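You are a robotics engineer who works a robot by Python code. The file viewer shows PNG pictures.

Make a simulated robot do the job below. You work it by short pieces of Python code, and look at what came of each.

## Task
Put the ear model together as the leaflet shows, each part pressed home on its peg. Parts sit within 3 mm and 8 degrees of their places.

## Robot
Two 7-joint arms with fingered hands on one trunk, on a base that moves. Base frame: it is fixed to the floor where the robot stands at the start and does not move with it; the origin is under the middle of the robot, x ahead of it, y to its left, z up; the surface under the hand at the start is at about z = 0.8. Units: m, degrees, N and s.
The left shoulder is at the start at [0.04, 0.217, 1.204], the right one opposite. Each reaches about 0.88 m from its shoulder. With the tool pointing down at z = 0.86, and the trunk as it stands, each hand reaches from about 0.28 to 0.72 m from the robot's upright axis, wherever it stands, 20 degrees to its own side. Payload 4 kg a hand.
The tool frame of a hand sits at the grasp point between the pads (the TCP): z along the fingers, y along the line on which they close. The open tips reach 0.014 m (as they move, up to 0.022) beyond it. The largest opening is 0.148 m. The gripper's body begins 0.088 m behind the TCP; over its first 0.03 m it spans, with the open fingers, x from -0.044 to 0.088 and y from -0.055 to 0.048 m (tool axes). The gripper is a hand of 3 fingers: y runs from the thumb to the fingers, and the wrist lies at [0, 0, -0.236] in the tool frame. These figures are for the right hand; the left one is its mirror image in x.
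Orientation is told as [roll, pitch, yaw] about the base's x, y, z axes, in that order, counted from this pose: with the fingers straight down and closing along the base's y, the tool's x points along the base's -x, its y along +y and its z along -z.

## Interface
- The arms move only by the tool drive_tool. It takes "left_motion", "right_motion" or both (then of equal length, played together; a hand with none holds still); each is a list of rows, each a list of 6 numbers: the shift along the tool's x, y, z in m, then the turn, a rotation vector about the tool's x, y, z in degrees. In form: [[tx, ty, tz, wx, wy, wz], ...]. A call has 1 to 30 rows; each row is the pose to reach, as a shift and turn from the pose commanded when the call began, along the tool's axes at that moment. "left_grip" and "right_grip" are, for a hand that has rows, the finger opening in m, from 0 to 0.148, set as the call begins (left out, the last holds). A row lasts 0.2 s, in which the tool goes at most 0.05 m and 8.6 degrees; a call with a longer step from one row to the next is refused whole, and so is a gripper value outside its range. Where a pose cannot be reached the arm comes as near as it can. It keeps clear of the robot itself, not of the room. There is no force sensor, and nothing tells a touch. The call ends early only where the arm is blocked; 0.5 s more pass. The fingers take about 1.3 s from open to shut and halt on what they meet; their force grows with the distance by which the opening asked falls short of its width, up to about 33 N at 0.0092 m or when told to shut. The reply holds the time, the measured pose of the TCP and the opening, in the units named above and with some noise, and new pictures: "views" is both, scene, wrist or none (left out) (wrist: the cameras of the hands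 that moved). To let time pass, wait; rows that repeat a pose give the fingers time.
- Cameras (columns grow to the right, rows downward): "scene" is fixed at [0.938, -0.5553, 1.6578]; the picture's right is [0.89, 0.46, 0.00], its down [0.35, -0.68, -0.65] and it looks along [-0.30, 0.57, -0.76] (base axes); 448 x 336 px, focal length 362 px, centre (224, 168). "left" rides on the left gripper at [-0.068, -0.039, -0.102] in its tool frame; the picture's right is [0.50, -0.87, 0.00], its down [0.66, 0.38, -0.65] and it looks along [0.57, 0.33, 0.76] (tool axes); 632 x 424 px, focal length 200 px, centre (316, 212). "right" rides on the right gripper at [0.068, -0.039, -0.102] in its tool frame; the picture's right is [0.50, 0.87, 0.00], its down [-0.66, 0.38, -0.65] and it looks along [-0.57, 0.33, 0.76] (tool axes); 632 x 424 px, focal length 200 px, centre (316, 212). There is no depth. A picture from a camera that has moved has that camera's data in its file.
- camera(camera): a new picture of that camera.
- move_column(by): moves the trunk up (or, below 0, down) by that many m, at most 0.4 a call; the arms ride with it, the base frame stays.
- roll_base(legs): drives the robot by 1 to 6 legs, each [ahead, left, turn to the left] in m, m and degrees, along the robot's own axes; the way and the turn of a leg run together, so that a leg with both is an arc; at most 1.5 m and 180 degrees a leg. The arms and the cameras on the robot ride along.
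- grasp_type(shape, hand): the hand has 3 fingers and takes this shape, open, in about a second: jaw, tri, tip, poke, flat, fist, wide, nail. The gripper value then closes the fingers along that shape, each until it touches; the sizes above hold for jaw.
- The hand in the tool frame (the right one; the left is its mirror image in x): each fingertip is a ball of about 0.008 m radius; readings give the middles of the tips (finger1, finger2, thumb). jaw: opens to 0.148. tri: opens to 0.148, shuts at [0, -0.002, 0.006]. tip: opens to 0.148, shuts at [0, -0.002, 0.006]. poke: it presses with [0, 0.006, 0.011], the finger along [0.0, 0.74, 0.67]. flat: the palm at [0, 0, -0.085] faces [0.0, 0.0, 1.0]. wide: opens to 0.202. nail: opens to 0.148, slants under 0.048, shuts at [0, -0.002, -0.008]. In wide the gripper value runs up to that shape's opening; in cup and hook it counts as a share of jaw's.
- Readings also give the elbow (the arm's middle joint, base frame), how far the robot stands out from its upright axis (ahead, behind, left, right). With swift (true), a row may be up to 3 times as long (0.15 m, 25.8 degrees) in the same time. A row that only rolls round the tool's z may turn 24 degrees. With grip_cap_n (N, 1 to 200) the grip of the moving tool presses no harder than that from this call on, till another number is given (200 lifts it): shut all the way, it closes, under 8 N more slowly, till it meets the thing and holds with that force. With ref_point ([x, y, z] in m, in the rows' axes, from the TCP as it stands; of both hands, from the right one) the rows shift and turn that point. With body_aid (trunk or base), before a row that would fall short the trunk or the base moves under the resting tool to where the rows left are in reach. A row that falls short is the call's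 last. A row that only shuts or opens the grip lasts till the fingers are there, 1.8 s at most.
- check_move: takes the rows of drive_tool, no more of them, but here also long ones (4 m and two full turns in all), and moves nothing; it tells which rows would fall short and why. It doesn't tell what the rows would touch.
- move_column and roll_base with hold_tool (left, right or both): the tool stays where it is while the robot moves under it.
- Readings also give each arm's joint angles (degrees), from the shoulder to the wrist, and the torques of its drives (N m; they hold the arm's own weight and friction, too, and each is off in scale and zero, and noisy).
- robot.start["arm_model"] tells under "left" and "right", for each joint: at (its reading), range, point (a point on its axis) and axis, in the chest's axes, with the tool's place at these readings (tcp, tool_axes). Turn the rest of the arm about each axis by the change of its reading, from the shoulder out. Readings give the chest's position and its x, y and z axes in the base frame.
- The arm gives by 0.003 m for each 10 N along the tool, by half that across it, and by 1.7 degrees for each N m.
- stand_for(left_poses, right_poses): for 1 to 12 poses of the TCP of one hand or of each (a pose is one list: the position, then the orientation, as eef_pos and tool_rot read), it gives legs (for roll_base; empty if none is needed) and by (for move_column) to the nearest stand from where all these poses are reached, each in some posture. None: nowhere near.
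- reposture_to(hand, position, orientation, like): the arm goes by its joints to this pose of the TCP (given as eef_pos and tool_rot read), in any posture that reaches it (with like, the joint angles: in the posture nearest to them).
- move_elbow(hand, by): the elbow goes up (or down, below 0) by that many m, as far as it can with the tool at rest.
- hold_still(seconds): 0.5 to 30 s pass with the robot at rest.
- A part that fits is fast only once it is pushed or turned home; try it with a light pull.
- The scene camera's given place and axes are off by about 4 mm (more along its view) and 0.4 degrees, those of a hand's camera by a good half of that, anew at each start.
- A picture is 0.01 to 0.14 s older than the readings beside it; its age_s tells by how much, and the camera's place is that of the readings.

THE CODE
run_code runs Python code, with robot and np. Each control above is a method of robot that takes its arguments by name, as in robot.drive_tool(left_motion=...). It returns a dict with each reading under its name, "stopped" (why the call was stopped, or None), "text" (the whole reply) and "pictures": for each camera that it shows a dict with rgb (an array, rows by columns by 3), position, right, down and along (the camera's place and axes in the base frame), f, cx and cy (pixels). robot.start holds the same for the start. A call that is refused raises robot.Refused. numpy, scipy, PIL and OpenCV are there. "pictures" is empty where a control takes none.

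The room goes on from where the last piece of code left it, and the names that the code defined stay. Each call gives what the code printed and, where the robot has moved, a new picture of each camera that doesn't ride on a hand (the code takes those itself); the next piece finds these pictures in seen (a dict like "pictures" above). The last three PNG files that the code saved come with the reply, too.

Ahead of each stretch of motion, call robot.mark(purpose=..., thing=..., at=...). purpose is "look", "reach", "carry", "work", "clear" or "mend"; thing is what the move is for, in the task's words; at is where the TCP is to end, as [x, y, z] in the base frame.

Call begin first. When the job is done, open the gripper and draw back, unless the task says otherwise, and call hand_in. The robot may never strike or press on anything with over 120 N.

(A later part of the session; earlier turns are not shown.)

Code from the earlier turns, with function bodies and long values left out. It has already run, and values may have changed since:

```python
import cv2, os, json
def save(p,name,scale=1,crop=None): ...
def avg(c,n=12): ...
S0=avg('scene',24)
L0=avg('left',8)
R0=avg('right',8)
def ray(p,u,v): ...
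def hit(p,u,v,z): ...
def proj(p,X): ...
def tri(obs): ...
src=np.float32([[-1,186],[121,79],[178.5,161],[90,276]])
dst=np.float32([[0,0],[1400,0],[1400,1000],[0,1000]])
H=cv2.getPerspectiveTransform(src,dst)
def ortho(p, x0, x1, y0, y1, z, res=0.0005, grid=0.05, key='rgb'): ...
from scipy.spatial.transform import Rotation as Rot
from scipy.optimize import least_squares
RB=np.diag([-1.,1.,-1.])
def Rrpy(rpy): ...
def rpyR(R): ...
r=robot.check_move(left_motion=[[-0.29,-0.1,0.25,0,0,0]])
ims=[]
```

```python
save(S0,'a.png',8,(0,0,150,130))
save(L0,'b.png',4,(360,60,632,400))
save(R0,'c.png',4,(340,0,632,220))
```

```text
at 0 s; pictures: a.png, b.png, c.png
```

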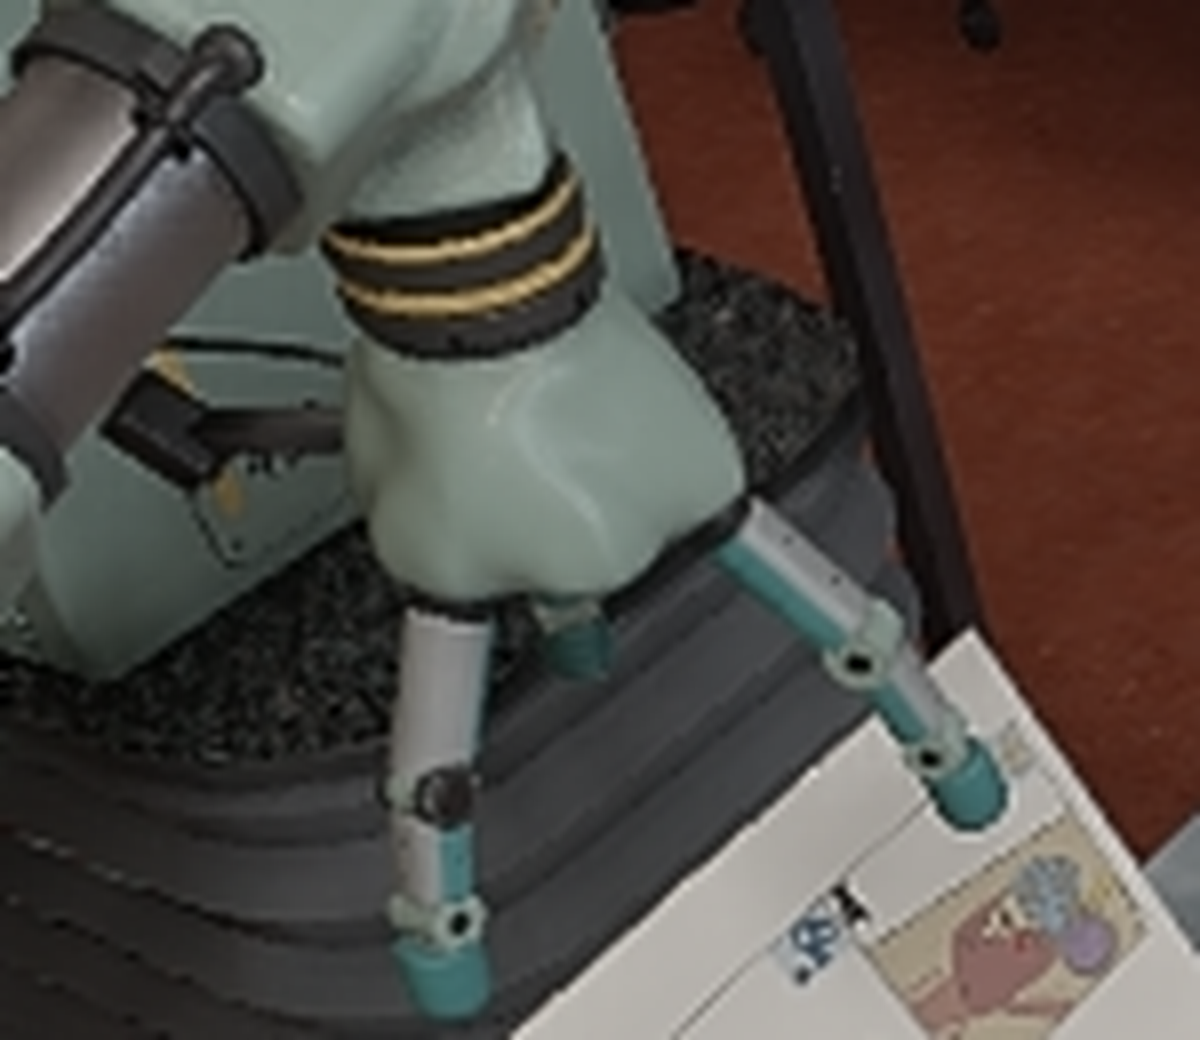

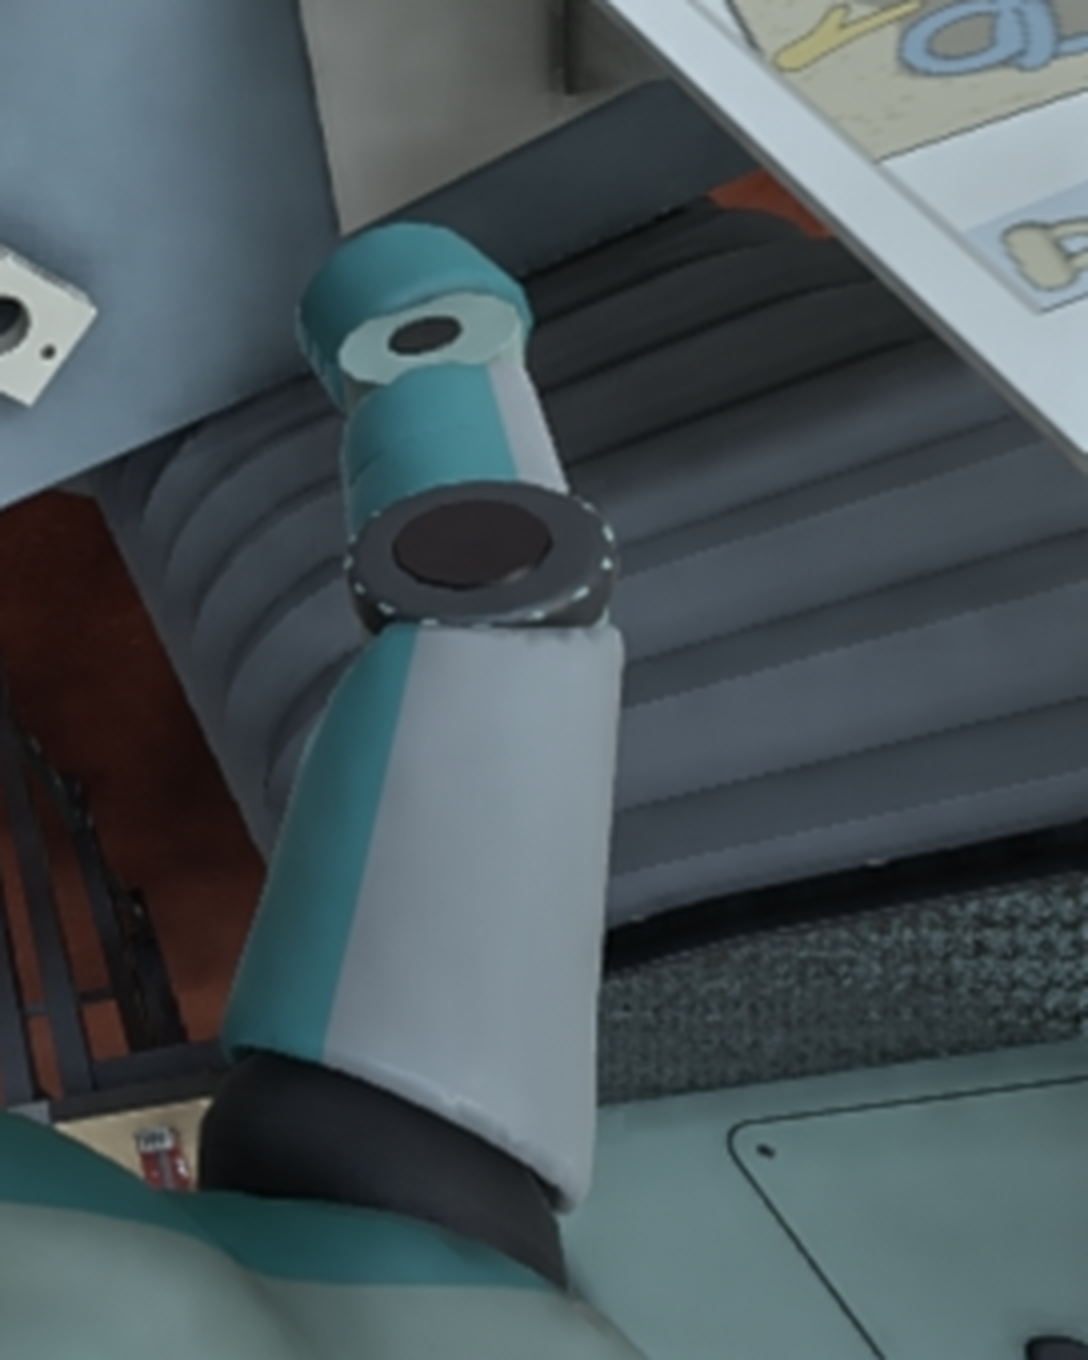

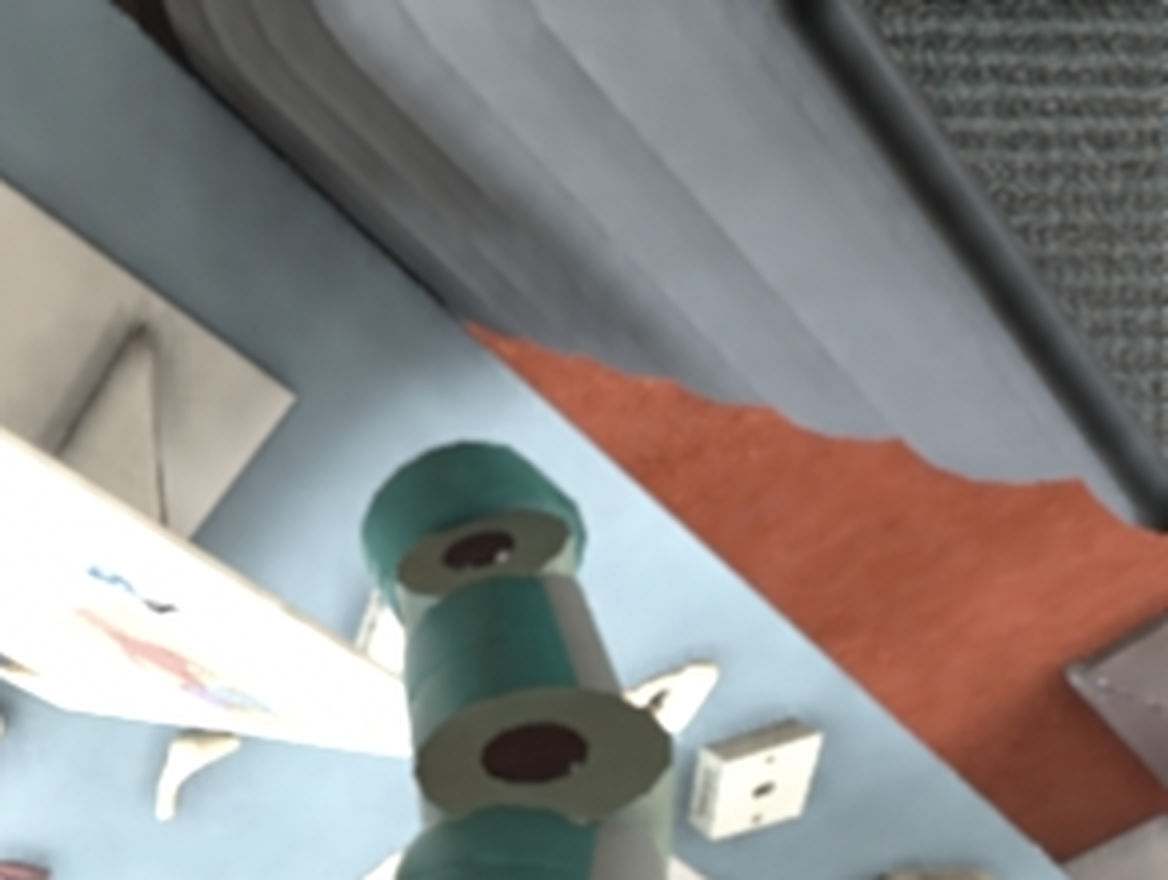

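```python
def line_y(obs):
    # a line parallel to y: intersect in x-z
    A=[];b=[]
    for p,u,v in obs:
        d=ray(p,u,v);n=np.array([d[2],-d[0]]);n/=np.linalg.norm(n);A.append(n);b.append(n@p['position'][[0,2]])
    A=np.array(A);b=np.array(b);x=np.linalg.lstsq(A,b,rcond=None)[0];return x,A@x-b
x,res=line_y([(S0,510/8,640/8),(S0,770/8,485/8),(L0,360+1000/4,60+885/4),(R0,340+1020/4,225/4)]);print(x,res)
for uv in [(0,710),(100,748),(200,765),(300,762),(380,735),(510,640),(770,485),(835,420),(858,360),(830,315),(760,280),(690,255)]:
    print(np.round(hit(S0,uv[0]/8,uv[1]/8,x[1]),3))
# leaflet 1 top edge
x,res=line_y([(S0,60,132.5),(R0,600/2,195/2)]);print('leaf1 top',x,res, hit(S0,121.5,78.5,x[1]),hit(S0,-2,186,x[1]))
x,res=line_y([(S0,612/3,85/3),(L0,436/2,528/2)]);print('leaf2 top',x,res, hit(S0,612/3,85/3,x[1]),hit(L0,436/2,528/2,x[1]),hit(L0,47/2,675/2,x[1]))
```

```text
[0.21019552 1.0842209 ] [-0.00692771  0.00302908  0.00244477  0.00175267]
[ 0.081 -0.152  1.084]
[ 0.125 -0.151  1.084]
[ 0.159 -0.142  1.084]
[ 0.186 -0.127  1.084]
[ 0.198 -0.105  1.084]
[ 0.199 -0.048  1.084]
[0.215 0.061 1.084]
[0.209 0.103 1.084]
[0.19  0.138 1.084]
[0.161 0.158 1.084]
[0.121 0.165 1.084]
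[0.085 0.167 1.084]
leaf1 top [0.32349588 1.07525418] [0.00000000e+00 1.11022302e-16] [0.31969311 0.03602122 1.07525418] [ 0.32442621 -0.37059596  1.07525418]
leaf2 top [0.40032572 1.09069851] [1.11022302e-16 1.11022302e-16] [0.40032572 0.34235119 1.09069851] [0.40032572 0.28966147 1.09069851] [0.4108096  0.59193374 1.09069851]
at 0 s; pictures: none, as the robot has not moved
```

```python
AM=robot.start['arm_model']
def fk(q,side='left',cp=np.zeros(3),cR=np.eye(3)):
    m=AM[side];T=np.eye(4);pts=[]
    for i in range(7):
        a=np.array(m['axis'][i]);a=a/np.linalg.norm(a);p=np.array(m['point'][i])
        pts.append(T[:3,:3]@p+T[:3,3])
        R=Rot.from_rotvec(a*np.radians(q[i]-m['at'][i])).as_matrix()
        Ti=np.eye(4);Ti[:3,:3]=R;Ti[:3,3]=p-R@p;T=T@Ti
    tcp=T[:3,:3]@np.array(m['tcp'])+T[:3,3];R=T[:3,:3]@np.array(m['tool_axes']).T
    return cp+cR@tcp,cR@R,cp+np.array(pts)@cR.T
def Rz(d): return Rot.from_euler('z',d,degrees=True).as_matrix()
def ik(pos,R,q0,cp,cR,ez=None,side='left'):
    rg=np.array(AM[side]['range'],float)
    def f(q):
        p,Rr,pts=fk(q,side,cp,cR)
        e=list((p-pos)*100)+list(Rot.from_matrix(Rr@R.T).as_rotvec()*20)+list((q-q0)*0.0005)
        if ez is not None: e.append((pts[3][2]-ez)*3)
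        return e
    s=least_squares(f,np.clip(q0,rg[:,0]+1,rg[:,1]-1),bounds=(rg[:,0],rg[:,1]))
    p,Rr,pts=fk(s.x,side,cp,cR)
    return s.x,np.linalg.norm(p-pos),pts
LEAF=[np.array([[0.468,-0.374,0.8],[0.459,0.045,0.8],[0.32,0.04,1.075],[0.325,-0.374,1.075]]),
      np.array([[0.53,0.325,0.8],[0.54,0.76,0.8],[0.41,0.76,1.09],[0.395,0.32,1.09]])]
a_,b_=np.meshgrid(np.linspace(0,1,40),np.linspace(0,1,30))
LP=[(L[0]*((1-a_)*(1-b_))[...,None]+L[1]*(a_*(1-b_))[...,None]+L[2]*(a_*b_)[...,None]+L[3]*((1-a_)*b_)[...,None]).reshape(-1,3) for L in LEAF]
LP=np.vstack(LP)
def segd(a,b):
    t=np.clip((LP-a)@(b-a)/((b-a)@(b-a)),0,1);return np.linalg.norm(LP-a-t[:,None]*(b-a),axis=1).min()
q0=np.array(AM['left']['at'])
cp=np.array([-0.03,0.0,1.2035+0.06]);cR=Rz(-50)
for nm,p in dict(coch=[0.69,0.11,0.815],can=[0.68,0.24,0.815],mal=[0.635,0.39,0.81],st=[0.275,0.36,0.81],inc=[0.45,0.13,0.81],p1=[0.62,-0.04,0.83],p2=[0.585,-0.19,0.83],p3=[0.54,-0.15,0.83]).items():
    for ez in (1.12,1.25):
        q,e,pts=ik(np.array(p),Rrpy([0,0,0]),q0,cp,cR,ez)
        print(nm,np.round(q),round(e,4),np.round(pts[3],2),'clear',round(segd(pts[1],pts[3]),3),round(segd(pts[3],pts[5]),3),round(segd(pts[5],np.array(p)),3))
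```

```text
coch [  21.   65.  -28.   66. -137.   92.  -79.] 0.0 [0.46 0.26 1.12] clear 0.096 0.098 0.24
coch [  92.   67. -147.   66.  -72.   49.  -68.] 0.0 [0.51 0.2  1.25] clear 0.213 0.228 0.24
can [  -8.   67.    6.   64. -137.   93.  -94.] 0.0 [0.42 0.32 1.12] clear 0.04 0.041 0.173
can [  92.   81. -147.   64.  -71.   50.  -84.] 0.0 [0.48 0.28 1.24] clear 0.172 0.176 0.173
mal [  84.   92. -147.   58.  -56.   48. -109.] 0.0 [0.44 0.35 1.24] clear 0.153 0.136 0.104
mal [  49.   91. -115.   58.  -52.   47. -111.] 0.0 [0.44 0.34 1.24] clear 0.156 0.14 0.104
st [  59.  118. -147.  126. -164.   26.   -1.] 0.0155 [0.32 0.44 1.32] clear 0.248 0.093 0.101
st [  59.  118. -147.  126. -164.   26.   -1.] 0.0156 [0.32 0.44 1.32] clear 0.248 0.093 0.101
inc [ -39.   63.   11.  124. -153.   93.  -43.] 0.0 [0.36 0.38 1.12] clear 0.05 0.016 0.085
inc [  62.   90. -113.  124. -140.   58.   -8.] 0.0 [0.45 0.33 1.24] clear 0.155 0.115 0.085
p1 [  39.   60.  -51.   83. -141.   97.  -53.] 0.0 [0.48 0.2  1.12] clear 0.149 0.154 0.162
p1 [  91.   59. -133.   83.  -98.   56.  -34.] 0.0 [0.52 0.15 1.25] clear 0.202 0.261 0.162
p2 [  57.   43.  -69.   71. -141.   97.  -44.] 0.0 [0.49 0.07 1.12] clear 0.118 0.176 0.125
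p2 [  91.   37. -137.   71.  -85.   55.  -28.] 0.0 [0.51 0.01 1.25] clear 0.183 0.229 0.125
p3 [  53.   50.  -69.   89. -142.   97.  -33.] 0.0 [0.49 0.12 1.12] clear 0.135 0.181 0.083
p3 [  90.   45. -132.   89. -104.   57.  -12.] 0.0 [0.52 0.06 1.25] clear 0.188 0.189 0.083
at 0 s; pictures: none, as the robot has not moved
```

```python
PO=dict(coch=[0.69,0.11,0.815],can=[0.68,0.24,0.815],mal=[0.635,0.39,0.81],st=[0.275,0.36,0.81],inc=[0.45,0.13,0.81],p1=[0.62,-0.04,0.83],p2=[0.585,-0.19,0.83])
for st in [(-0.03,-0.02,-30,0.0),(-0.03,0.0,-35,0.03),(-0.03,0.02,-40,0.03)]:
    print(st)
    cp=np.array([st[0],st[1],1.2035+st[3]]);cR=Rz(st[2])
    for nm,p in PO.items():
        for ez in (1.15,1.25):
            q,e,pts=ik(np.array(p),Rrpy([0,0,0]),q0,cp,cR,ez)
            print('  ',nm,np.round(q),round(e,4),np.round(pts[3],2),'clear',round(segd(pts[1],pts[3]),3),round(segd(pts[3],pts[5]),3))
```

```text
(-0.03, -0.02, -30, 0.0)
   coch [  79.   48. -104.   53. -106.   81.  -78.] 0.0 [0.46 0.24 1.15] clear 0.117 0.122
   coch [  95.   40. -147.   53.  -64.   61.  -80.] 0.0 [0.47 0.19 1.2 ] clear 0.176 0.186
   can [  75.   61.  -98.   55. -107.   81.  -90.] 0.0 [0.43 0.32 1.15] clear 0.066 0.069
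   can [  96.   54. -147.   55.  -67.   61.  -91.] 0.0 [0.45 0.28 1.2 ] clear 0.128 0.133
   mal [  62.   75.  -86.   55. -104.   79. -105.] 0.0 [0.38 0.39 1.15] clear 0.064 0.047
   mal [  97.   70. -147.   55.  -70.   62. -106.] 0.0 [0.4  0.37 1.2 ] clear 0.108 0.093
   st [  99.  131. -131.  135. -144.   84.  -73.] 0.0 [0.06 0.51 1.15] clear 0.271 0.129
   st [  66.  117. -121.  135. -140.   54.  -45.] 0.0 [0.16 0.51 1.25] clear 0.271 0.129
   inc [  67.   73.  -96.  121. -135.   83.  -32.] 0.0 [0.39 0.38 1.15] clear 0.061 0.033
   inc [ 106.   64. -147.  121. -124.   59.  -16.] 0.0 [0.42 0.34 1.23] clear 0.138 0.1
   p1 [  80.   39. -100.   70. -117.   86.  -53.] 0.0 [0.47 0.18 1.15] clear 0.16 0.169
   p1 [ 100.   28. -147.   70.  -70.   55.  -51.] 0.0 [0.47 0.12 1.24] clear 0.176 0.228
   p2 [  82.   17. -104.   54. -111.   86.  -48.] 0.0 [0.45 0.04 1.15] clear 0.102 0.153
   p2 [  96.    8. -147.   54.  -61.   61.  -50.] 0.0 [ 0.44 -0.01  1.22] clear 0.138 0.185
(-0.03, 0.0, -35, 0.03)
   coch [  70.   53.  -91.   56. -114.   82.  -75.] 0.0 [0.47 0.25 1.15] clear 0.113 0.119
   coch [  92.   44. -147.   56.  -64.   57.  -76.] 0.0 [0.49 0.2  1.22] clear 0.187 0.2
   can [  59.   66.  -79.   58. -115.   82.  -87.] 0.0 [0.43 0.33 1.15] clear 0.068 0.071
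   can [  93.   59. -147.   58.  -67.   56.  -86.] 0.0 [0.46 0.29 1.22] clear 0.145 0.152
   mal [  26.   77.  -46.   58. -113.   80. -102.] 0.0 [0.38 0.41 1.15] clear 0.065 0.049
   mal [  94.   75. -147.   58.  -69.   56. -102.] 0.0 [0.41 0.38 1.22] clear 0.128 0.111
   st [ 104.  139. -138.  134. -151.   85.  -74.] 0.0 [0.06 0.51 1.15] clear 0.28 0.129
   st [  77.  121. -137.  134. -148.   55.  -41.] 0.0 [0.17 0.52 1.25] clear 0.28 0.129
   inc [  45.   74.  -77.  121. -140.   84.  -30.] 0.0 [0.4  0.38 1.15] clear 0.06 0.036
   inc [ 101.   66. -147.  121. -129.   56.   -8.] 0.0 [0.45 0.33 1.24] clear 0.15 0.114
   p1 [  73.   43.  -92.   71. -123.   87.  -51.] 0.0 [0.48 0.19 1.15] clear 0.159 0.169
   p1 [  96.   33. -144.   71.  -76.   54.  -46.] 0.0 [0.49 0.13 1.25] clear 0.194 0.241
   p2 [  76.   21.  -97.   54. -118.   87.  -46.] 0.0 [0.46 0.05 1.15] clear 0.114 0.16
   p2 [  93.   11. -147.   54.  -62.   59.  -46.] 0.0 [ 0.45 -0.01  1.23] clear 0.156 0.197
(-0.03, 0.02, -40, 0.03)
   coch [  66.   59.  -86.   61. -116.   82.  -71.] 0.0 [0.48 0.26 1.15] clear 0.107 0.117
   coch [  94.   50. -147.   61.  -68.   55.  -70.] 0.0 [0.5  0.21 1.23] clear 0.184 0.203
   can [  49.   71.  -69.   64. -117.   82.  -83.] 0.0 [0.44 0.35 1.15] clear 0.07 0.076
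   can [  96.   66. -147.   64.  -73.   55.  -80.] 0.0 [0.47 0.3  1.23] clear 0.146 0.157
   mal [  -8.   78.  -11.   64. -115.   80.  -99.] 0.0 [0.38 0.42 1.15] clear 0.064 0.049
   mal [  98.   83. -147.   64.  -77.   57.  -96.] 0.0 [0.42 0.4  1.22] clear 0.13 0.112
   st [ 102.  146. -138.  136. -153.   85.  -73.] 0.0 [0.07 0.51 1.15] clear 0.273 0.129
   st [  79.  126. -141.  136. -152.   56.  -38.] 0.0 [0.18 0.53 1.25] clear 0.273 0.129
   inc [  33.   77.  -66.  123. -142.   84.  -26.] 0.0 [0.41 0.39 1.15] clear 0.063 0.043
   inc [ 100.   71. -147.  123. -132.   58.   -5.] 0.0 [0.46 0.34 1.24] clear 0.146 0.114
   p1 [  71.   48.  -90.   74. -124.   87.  -48.] 0.0 [0.49 0.19 1.15] clear 0.155 0.17
   p1 [  97.   39. -142.   74.  -81.   55.  -41.] 0.0 [0.5  0.14 1.25] clear 0.199 0.25
   p2 [  76.   26.  -96.   57. -119.   87.  -43.] 0.0 [0.47 0.05 1.15] clear 0.121 0.172
   p2 [  94.   16. -147.   57.  -63.   57.  -43.] 0.0 [ 0.46 -0.    1.23] clear 0.161 0.207
at 0 s; pictures: none, as the robot has not moved
```

```python
LOG=[]
def brief(r):
    print('t',r['t'],'stopped',r['stopped'],'pos',r['left_eef_pos'],'rot',r['left_tool_rot'],'w',r['left_gripper_width'],'elbow',r['left_elbow'])
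    print('  q',r['left_joint angles'],'tq',r['left_joint torques'],'chest',r['chest position'],'base',r['robot x, y, heading'])
robot.mark(purpose='look',thing='leaflet and ear model base',at=[0.42,-0.08,1.13])
r=robot.move_column(by=0.06);brief(r)
r=robot.roll_base(legs=[[-0.035,0,0],[0,0,-38]]);brief(r)
print(r['text'])
L1=avg('left',6);save(L1,'l.png',2)
```

```text
t 1.4 stopped None pos [0.3999, 0.2145, 1.1277] rot [0.0, 0.2, -0.1] w 0.1478 elbow [0.3055, 0.4664, 1.2886]
  q [93.2, 47.6, -73.0, 122.9, -126.1, 132.6, -61.5] tq [15.87, -1.76, 6.11, -3.57, 0.04, -0.1, -0.19] chest [0.006, 0.0009, 1.2641] base [-0.0006, 0.001, -0.2]
t 8.6 stopped stopped in leg 2: the robot was blocked (the scanner: something stands in the base's way); the commanded pose is now the measured one pos [0.4168, -0.0141, 1.1308] rot [0.0, 0.1, -29.7] w 0.1478 elbow [0.4651, 0.2512, 1.2854]
  q [93.4, 47.6, -73.1, 122.7, -126.1, 132.7, -61.6] tq [15.6, -2.21, 6.05, -3.74, -0.06, -0.2, -0.11] chest [-0.0321, -0.0034, 1.2652] base [-0.0318, -0.0022, -30.0]
t: 8.6
left_eef_pos: [0.4168, -0.0141, 1.1308]
left_tool_rot: [0.0, 0.1, -29.7]
left_gripper_width: 0.1478
left_shape: jaw
left_fingertips: [[-0.0716, 0.0415, 0.0054], [0.0711, 0.0416, 0.0062], [0.0001, -0.0823, 0.0067]]
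left_joint angles: [93.4, 47.6, -73.1, 122.7, -126.1, 132.7, -61.6]
left_joint torques: [15.6, -2.21, 6.05, -3.74, -0.06, -0.2, -0.11]
left_elbow: [0.4651, 0.2512, 1.2854]
right_eef_pos: [0.2072, -0.297, 1.1959]
right_tool_rot: [0.1, 0.1, -29.9]
right_gripper_width: 0.1481
right_shape: jaw
right_fingertips: [[0.0709, 0.0409, 0.0056], [-0.0715, 0.0408, 0.0058], [0.0001, -0.0826, 0.0058]]
right_joint angles: [104.2, 35.1, -71.6, 123.6, -113.5, 132.3, 135.4]
right_joint torques: [14.09, -0.82, 5.29, -1.69, 0.07, 0.02, 0.18]
right_elbow: [0.0627, -0.5219, 1.3511]
trunk travel left (down, up): [-0.435, 0.071]
robot x, y, heading: [-0.0318, -0.0022, -30.0]
stands out: [0.493, 0.276, 0.536, 0.476]
chest position: [-0.0321, -0.0034, 1.2652]
chest axes: [[0.8668, -0.4986, -0.0029], [0.4986, 0.8668, 0.0015], [0.0018, -0.0028, 1.0]]
stopped in leg 2: the robot was blocked (the scanner: something stands in the base's way); the commanded pose is now the measured one
at 9 s; pictures: scene, l.png
```

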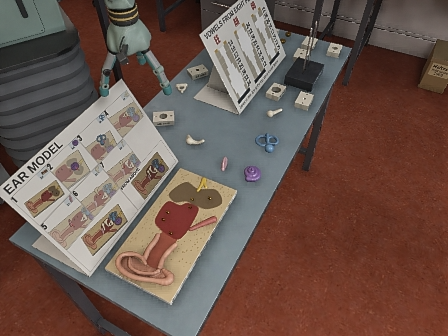

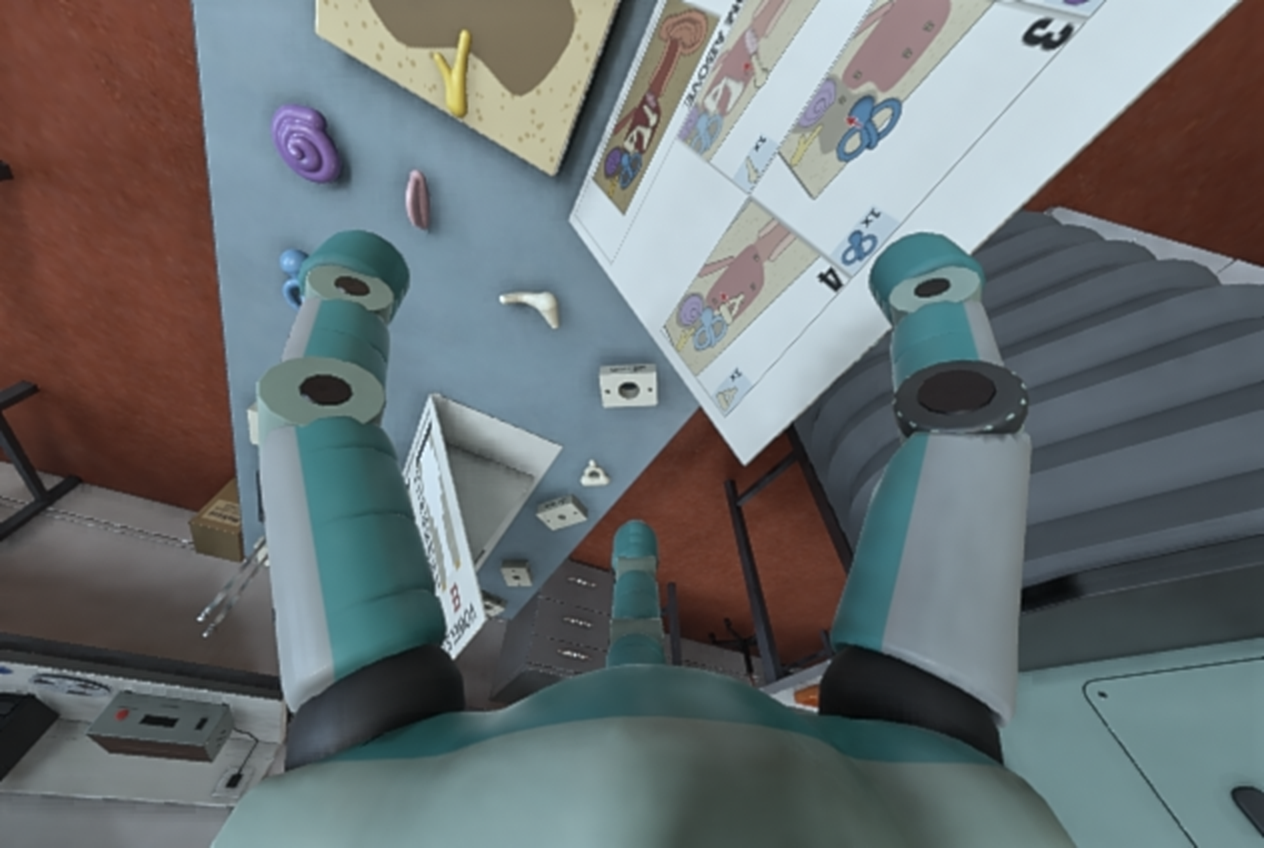

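```python
print('br',tri([(S0,178.5,161.5),(L1,569/2,219/2)]))
print('tr',tri([(S0,121.6,78.6),(L1,745/2,464/2)]))
print('fa tr',tri([(S0,943/6,70+490/6),(L1,625/2,214/2)]))
print('fa br',tri([(S0,1018/6,70+590/6),(L1,593/2,177/2)]))
print('fa tl',tri([(S0,788/6,70+680/6),(L1,718/2,17/2)]))
print('board c',tri([(S0,95+600/7,100+478/7),(L1,554/2,175/2)]))
print('board c2',tri([(S0,95+995/7,100+632/7),(L1,316/2,33/2)]))
print('stapes',tri([(L0,577/2,388/2),(L1,595/2,474/2)]))
print('leaf2c',tri([(L0,412/2,119/2),(L1,431/2,394/2)]))
print('leaf2f',tri([(L0,564/2,328/2),(L1,562/2,446/2)]))
CT=np.array([-0.068,-0.039,-0.102])
def campose(pos,R):
    # nominal left camera for a tool pose
    return dict(position=pos+R@CTm,right=R@CRm[0],down=R@CRm[1],along=R@CRm[2],f=200.1,cx=316.,cy=212.)
r=robot.camera(camera='left');print(r.keys())
Rt=Rrpy([0.0,0.1,-29.7]);pt=np.array([0.4168,-0.0141,1.1308])
CTm=Rt.T@(L1['position']-pt);CRm=np.array([Rt.T@L1[k] for k in ('right','down','along')]);print(CTm,CRm)
save(L1,'a.png',5,(270,0,480,220))
save(L1,'b.png',7,(120,0,300,180))
```

```text
br (array([0.46026147, 0.04311378, 0.80312683]), [array([-1.11,  0.58]), array([-1.75,  0.95])])
tr (array([0.33944832, 0.01443526, 1.09609579]), [array([-0.94, -0.27]), array([-2.45, -0.66])])
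fa tr (array([ 0.42287661, -0.00369213,  0.87508931]), [array([-1.42,  0.46]), array([-2.53,  0.96])])
fa br (array([ 0.45682395, -0.00218017,  0.81520466]), [array([-1.58,  0.62]), array([-2.63,  1.16])])
fa tl (array([ 0.42689403, -0.13247219,  0.87395395]), [array([-1.1 ,  0.06]), array([-2.37,  0.56])])
board c (array([0.48727274, 0.01377412, 0.81506219]), [array([-1.36,  0.69]), array([-2.28,  1.22])])
board c2 (array([0.67764605, 0.01862661, 0.81363934]), [array([-1.18,  1.02]), array([-2.35,  1.88])])
stapes (array([0.27025205, 0.35833523, 0.80515331]), [array([0.06, 0.19]), array([-0.09, -0.11])])
leaf2c (array([0.52745669, 0.32156076, 0.81014537]), [array([-0.38, -0.47]), array([0.26, 0.07])])
leaf2f (array([0.33969555, 0.32539981, 0.80823516]), [array([-0.19, -0.48]), array([0.25, 0.23])])
dict_keys(['stopped', 'text', 'taken', 'pictures'])
[-0.06901559 -0.03996859 -0.10142061] [[ 0.5037503  -0.86384743  0.00180167]
 [ 0.65345002  0.37969182 -0.65485661]
 [ 0.56501212  0.33106152  0.755751  ]]
at 9 s; pictures: a.png, b.png
```

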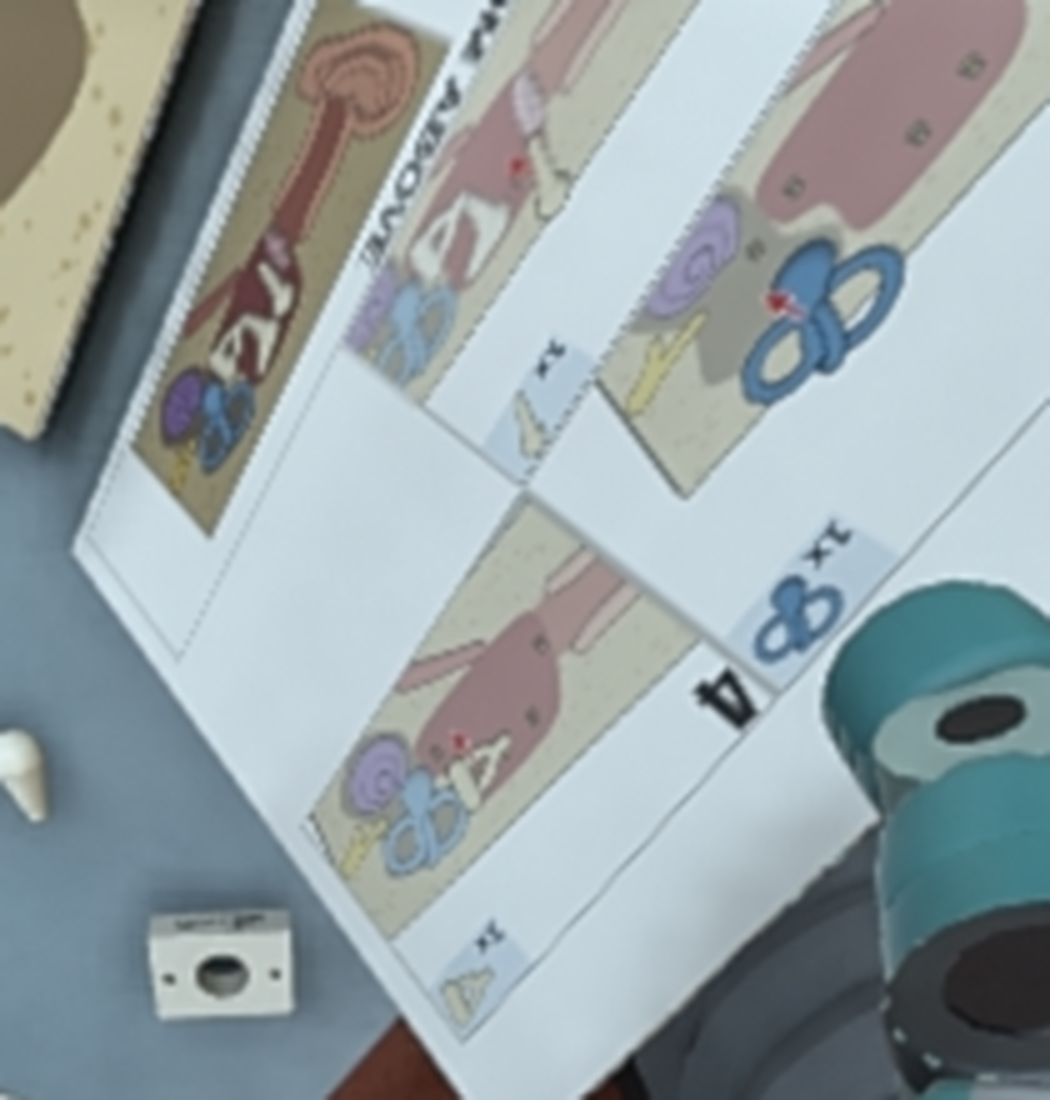

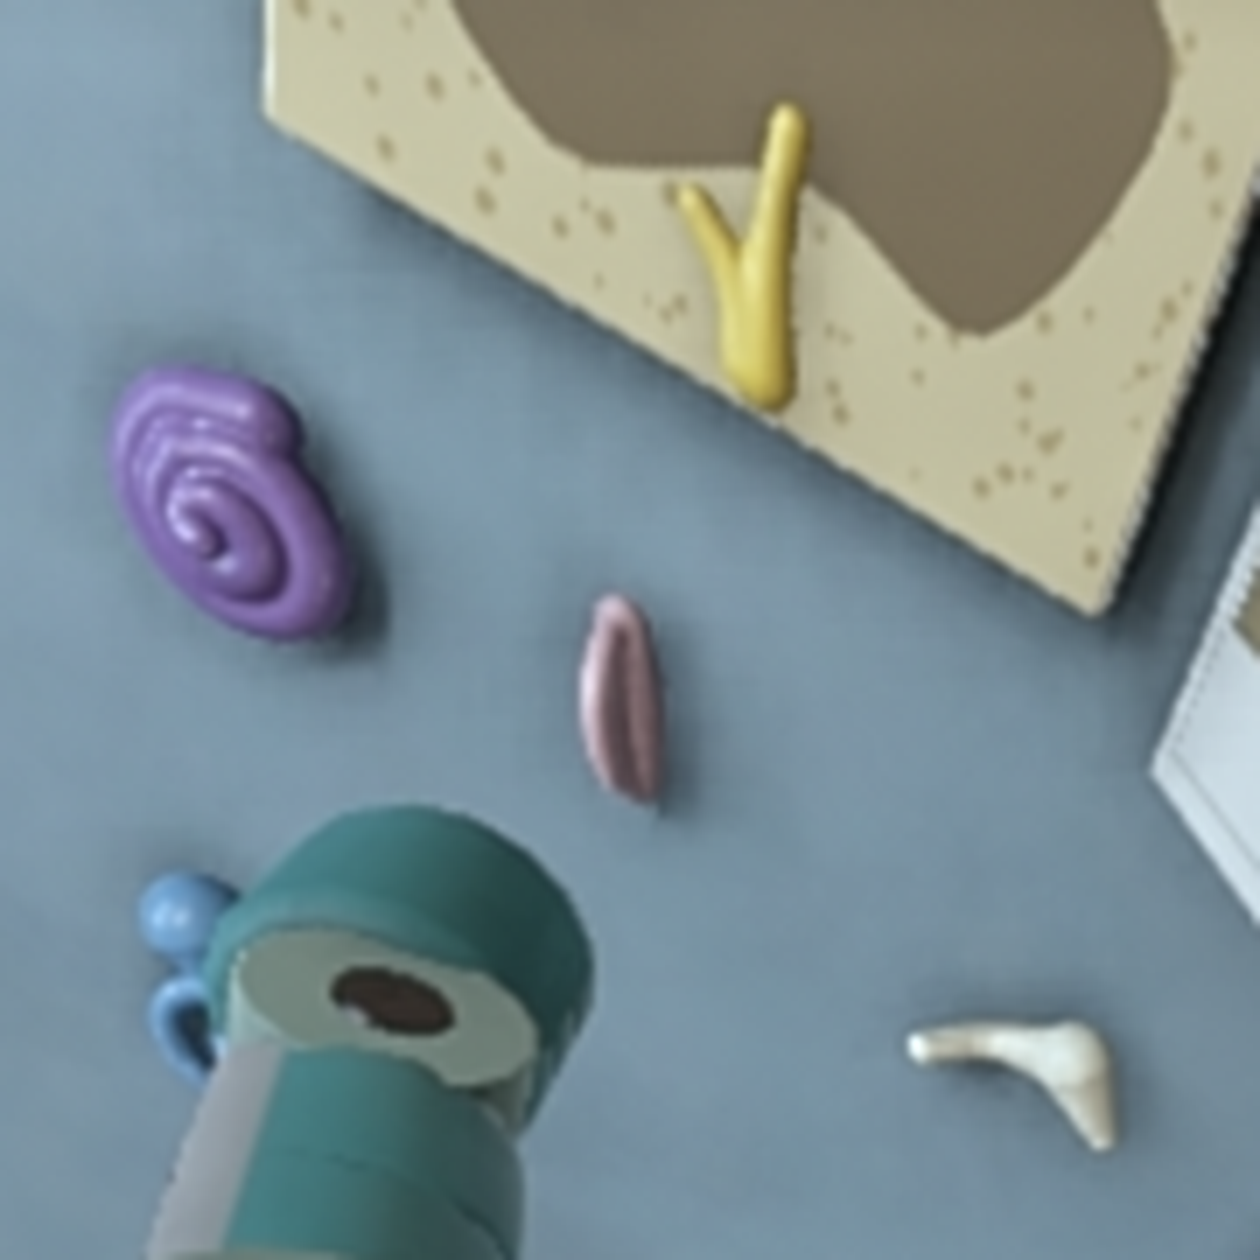

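```python
CTm=np.array([-0.068,-0.039,-0.102]);CRm=np.array([[0.5,-0.866,0],[0.6555,0.3785,-0.6535],[0.566,0.3268,0.757]])
d=np.abs(L0['f32']-L1['f32']).sum(2)
mask=np.zeros((424,632),np.uint8)
for poly in ([(150,112),(205,112),(212,215),(235,330),(240,424),(120,424),(125,190)],[(432,112),(495,112),(520,200),(515,424),(400,424),(410,320),(440,200)],[(302,256),(334,256),(336,340),(300,340)],[(100,424),(140,350),(316,325),(500,350),(545,424)]):
    cv2.fillPoly(mask,[np.int32(poly)],1)
def leafpt(y,z): return np.array([0.462-(z-0.803)*0.49,y,z])
reg=np.array([leafpt(y,z) for y in np.linspace(-0.08,-0.003,6) for z in np.linspace(0.817,0.873,4)])
tips=np.array([[-0.0716,0.0415,0.0054],[0.0711,0.0416,0.0062],[0,-0.082,0.006],[0,0,-0.09],list(CTm)])
nL=np.array([1,0,0.49]);nL/=np.linalg.norm(nL)
eL=np.array([-0.49,0,1]);eL/=np.linalg.norm(eL)
out=[]
for yaw in range(-60,61,10):
  R=Rrpy([0,0,yaw])
  for x in np.arange(0.49,0.62,0.01):
    for y in np.arange(-0.2,0.14,0.01):
      for z in (0.865,0.88,0.9):
        p=np.array([x,y,z]);c=campose(p,R)
        if ((p+tips@R.T-leafpt(0,0.85))@nL).min()<0.04: continue
        if ((reg-c['position'])@c['along']).min()<0.02: continue
        uv=proj(c,reg)
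        if uv.min()<5 or uv[:,0].max()>627 or uv[:,1].max()>419: continue
        if mask[uv[:,1].astype(int),uv[:,0].astype(int)].any(): continue
        X=leafpt(-0.045,0.847)
        J=np.array([proj(c,X+[0,0.001,0])-proj(c,X),proj(c,X+eL*0.001)-proj(c,X)])
        s=np.linalg.svd(J)[1]
        out.append((np.sqrt(s[0]*s[1])*0.5+s[1]*0.5,s[0],s[1],yaw,x,y,z))
out.sort(reverse=True)
seen_y=set()
for o in out:
    if o[3] not in seen_y: seen_y.add(o[3]);print(np.round(o,3))
```

```text
[  0.962   0.981   0.956 -10.      0.54   -0.05    0.88 ]
[  0.958   1.079   0.92  -30.      0.51   -0.04    0.9  ]
[  0.954   1.014   0.934 -20.      0.53   -0.06    0.88 ]
[ 0.941  0.959  0.935  0.     0.55  -0.04   0.88 ]
[ 0.937  0.976  0.924 10.     0.55  -0.02   0.88 ]
[  0.897   1.024   0.857 -40.      0.52   -0.06    0.9  ]
[ 0.891  0.95   0.872 20.     0.56   0.     0.88 ]
[8.81e-01 9.66e-01 8.53e-01 3.00e+01 5.70e-01 2.00e-02 8.65e-01]
[ 0.871  0.898  0.862 50.     0.54  -0.06   0.9  ]
[ 8.61e-01  8.85e-01  8.53e-01  6.00e+01  5.40e-01 -4.00e-02  9.00e-01]
[ 0.84   0.881  0.827 40.     0.55  -0.08   0.9  ]
[  0.794   0.972   0.74  -50.      0.53   -0.09    0.9  ]
[  0.58    0.874   0.5   -60.      0.54   -0.16    0.9  ]
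at 9 s; pictures: none, as the robot has not moved
```

```python
C0=dict(position=CTm,right=CRm[0],down=CRm[1],along=CRm[2],f=200.1,cx=316.,cy=212.)
def onplane(c,u,v,n,d0):
    d=ray(c,u,v);return c['position']+d*(d0-c['position']@n)/(d@n)
for uv in [(455,352),(478,197),(466,143),(464,118)]:
    print(uv,np.round(onplane(C0,*uv,np.array([1.,0,0]),-0.009),4))
print(proj(C0,[0,-0.0823,0.0067]),proj(C0,[-0.0716,0.0415,0.0054]),proj(C0,[0.0711,0.0416,0.0062]),proj(C0,[0,0,0]))
S1=avg('scene',12)
save(S1,'a.png',8,(70,0,220,130))
save(L1,'b.png',4,(380,90,560,400))
```

```text
(455, 352) [-0.009  -0.0394 -0.0891]
(478, 197) [-0.009  -0.0648 -0.0504]
(466, 143) [-0.009  -0.0764 -0.0209]
(464, 118) [-0.009  -0.0852 -0.002 ]
[450.17975537 131.58256607] [180.45453796 132.24846033] [315.73288334 266.55606264] [316.35207151 200.59428504]
at 9 s; pictures: a.png, b.png
```

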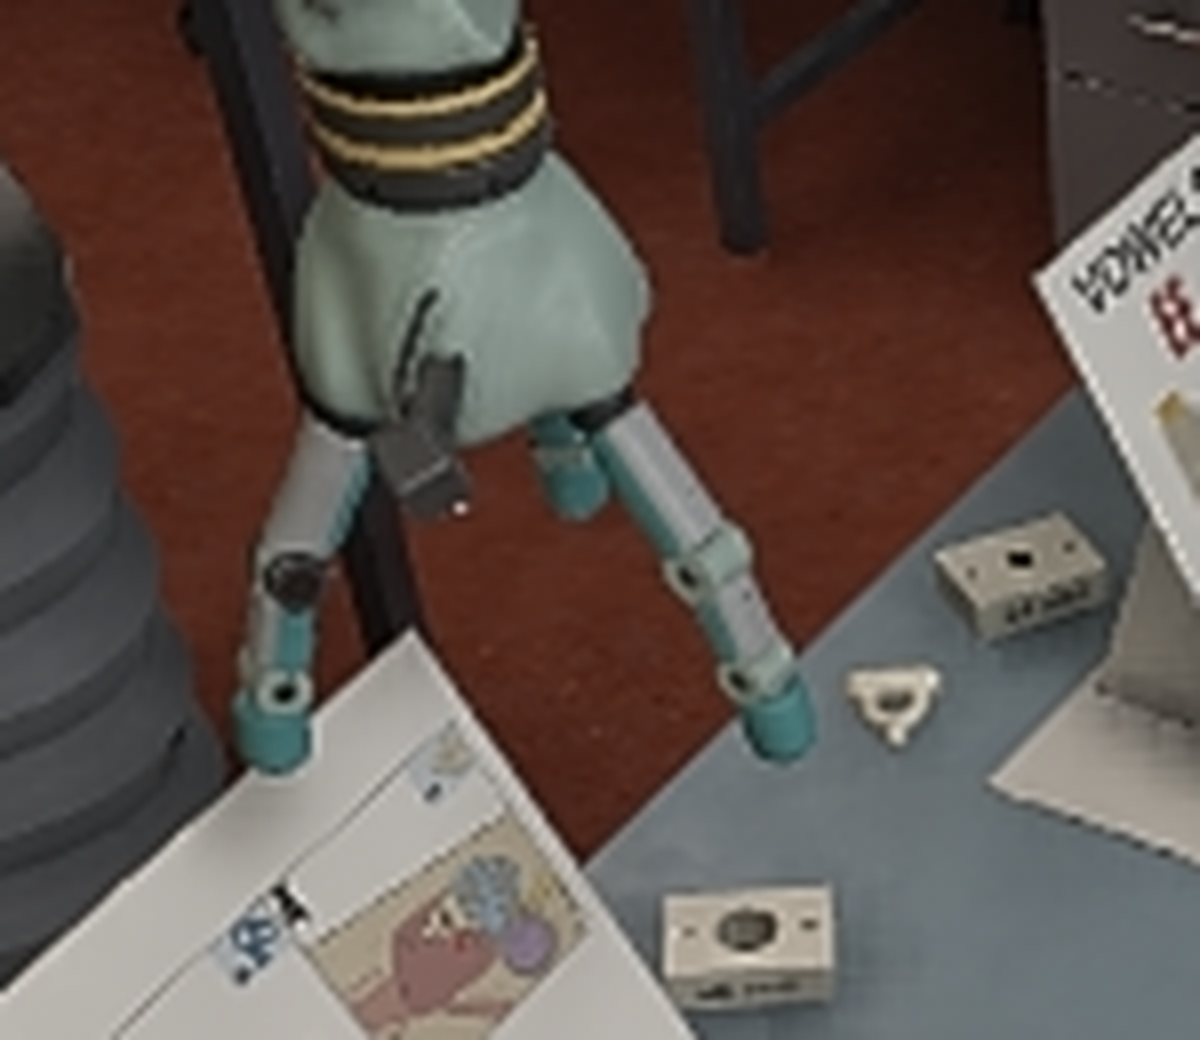

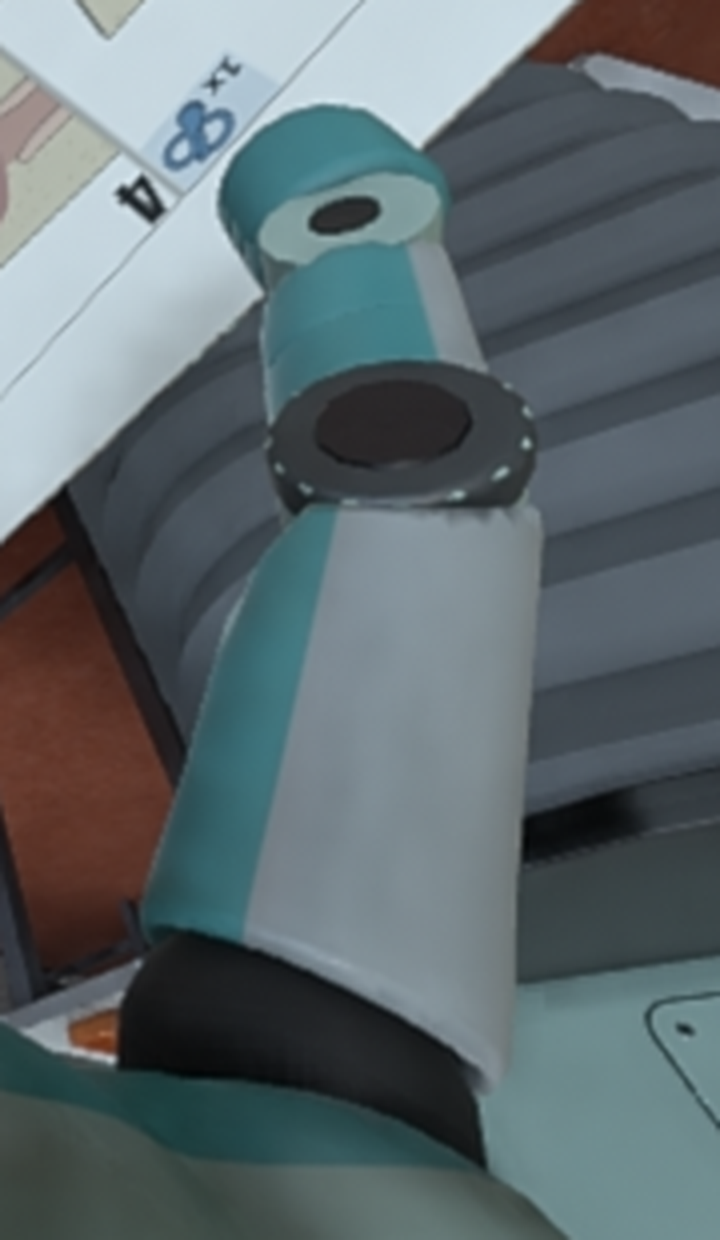

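```python
from scipy.optimize import differential_evolution
FA=[np.array([0,-1.,0]),np.array([-0.866,0.5,0]),np.array([0.866,0.5,0])]
def handspheres(w):
    rt=w/2+0.008;s=(rt-0.008)/0.074
    J=[(0.035,-0.095),(0.035+0.03*s,-0.048),(0.014+0.063*s,-0.02),(rt,0.006)]
    out=[]
    for a in FA:
        for i in range(3):
            for t in (0,0.33,0.66):
                r_=J[i][0]*(1-t)+J[i+1][0]*t;z=J[i][1]*(1-t)+J[i+1][1]*t
                out.append([*(a*r_+[0,0,z]),0.012])
        out.append([*(a*rt+[0,0,0.006]),0.009])
    body=[[0,0,-0.125,0.05],[0,0,-0.17,0.045],[0,0,-0.236,0.07],[*(CTm+[-0.003,-0.002,-0.008]),0.025]]
    return np.array(out),np.array(body)
def leafdist(X):
    o=leafpt(0,0.803);rel=X-o
    yy=np.clip(X[:,1],-0.376,0.045);ss=np.clip(rel@eL,0,0.32)
    Q=o+ss[:,None]*eL;Q[:,1]=yy
    return np.linalg.norm(X-Q,axis=1)
reg=np.array([leafpt(y,z) for y in np.linspace(-0.078,-0.012,5) for z in np.linspace(0.823,0.869,4)])
SH=np.array([0.106,0.164,1.265])
def score(v,w,maxt,verbose=False):
    R=Rot.from_rotvec([v[3],v[4],0],degrees=True).as_matrix()@Rrpy([0,0,v[5]]);p=v[:3]
    F,B=handspheres(w);A=np.vstack([F,B]);X=p+A[:,:3]@R.T
    pen=max(0,np.hypot(v[3],v[4])-maxt)*0.1
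    cl=(leafdist(X)-A[:,3]).min();pen+=max(0,0.025-cl)*200
    zc=(X[:,2]-A[:,3]).min();pen+=max(0,0.845-zc)*200
    pen+=max(0,np.linalg.norm(p-R[:,2]*0.236-SH)-0.62)*200
    c=campose(p,R);dep=(reg-c['position'])@c['along']
    if dep.min()<0.02: return 10+pen+(0.02-dep.min())*50
    uv=proj(c,reg);pen+=(np.maximum(0,6-uv).max()+np.maximum(0,uv-[626,418]).max())*0.05
    D=reg-c['position'];D/=np.linalg.norm(D,axis=1)[:,None]
    O=X[:len(F)+1]-c['position'];t=np.maximum(O@D.T,0);dd=np.sqrt(np.maximum((O**2).sum(1)[:,None]-t**2,0))-A[:len(F)+1,3][:,None]
    pen+=max(0,0.001-dd.min())*200
    J=np.stack([proj(c,reg+[0,0.001,0])-uv,proj(c,reg+eL*0.001)-uv],1);s=np.linalg.svd(J)[1]
    if verbose: print(np.round(v,3),'res',np.round(s.mean(0),2),np.round(s.min(0),2),'cl',round(cl,3),round(zc,3),'pen',round(pen,3),'cam',np.round(c['position'],3),'uv',np.round(uv.min(0)),np.round(uv.max(0)))
    return pen-np.exp(np.log(s[:,1]).mean()*0.7+np.log(s[:,0]).mean()*0.3)
for w in (0.08,0.02):
  for maxt in (0,25,50):
    res=differential_evolution(score,[(0.42,0.65),(-0.2,0.2),(0.85,0.98),(-maxt-.01,maxt+.01),(-maxt-.01,maxt+.01),(-100,140)],args=(w,maxt),maxiter=80,popsize=14,seed=1,polish=False)
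    print(w,maxt,end=' ');score(res.x,w,maxt,True)
```

```text
0.08 0 [ 5.31000e-01 -9.80000e-02  8.60000e-01  0.00000e+00  3.00000e-03
  1.20113e+02] res [2.92 1.9 ] [1.46 1.24] cl 0.038 0.845 pen 0.0 cam [ 0.53  -0.02   0.962] uv [7. 6.] [207. 180.]
0.08 25 [ 5.31000e-01 -8.00000e-02  8.68000e-01 -1.00550e+01 -6.53200e+00
  1.30373e+02] res [2.89 2.  ] [1.46 1.09] cl 0.036 0.845 pen 0.0 cam [0.506 0.013 0.953] uv [ 6. 11.] [200. 187.]
0.08 50 [ 5.3800e-01 -7.6000e-02  8.6500e-01 -6.0780e+00 -4.0310e+00  1.3307e+02] res [2.84 1.98] [1.43 1.14] cl 0.041 0.845 pen 0.0 cam [0.513 0.011 0.957] uv [9. 7.] [195. 181.]
0.02 0 [ 5.35000e-01 -9.30000e-02  8.60000e-01 -6.00000e-03 -5.00000e-03
  1.23192e+02] res [2.88 1.91] [1.43 1.24] cl 0.064 0.845 pen 0.001 cam [ 0.53  -0.014  0.962] uv [8. 7.] [203. 181.]
0.02 25 [ 4.8700e-01  2.6000e-02  8.6400e-01  2.3336e+01  8.3900e+00 -3.3798e+01] res [3.12 2.11] [1.67 1.31] cl 0.026 0.845 pen 0.0 cam [ 0.534 -0.078  0.924] uv [394.   8.] [625. 205.]
0.02 50 [  0.485  -0.11    0.874 -48.958   9.949  96.283] res [3.8  2.47] [1.75 1.33] cl 0.026 0.852 pen 0.0 cam [0.527 0.012 0.881] uv [ 6. 12.] [226. 219.]
at 9 s; pictures: none, as the robot has not moved
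```

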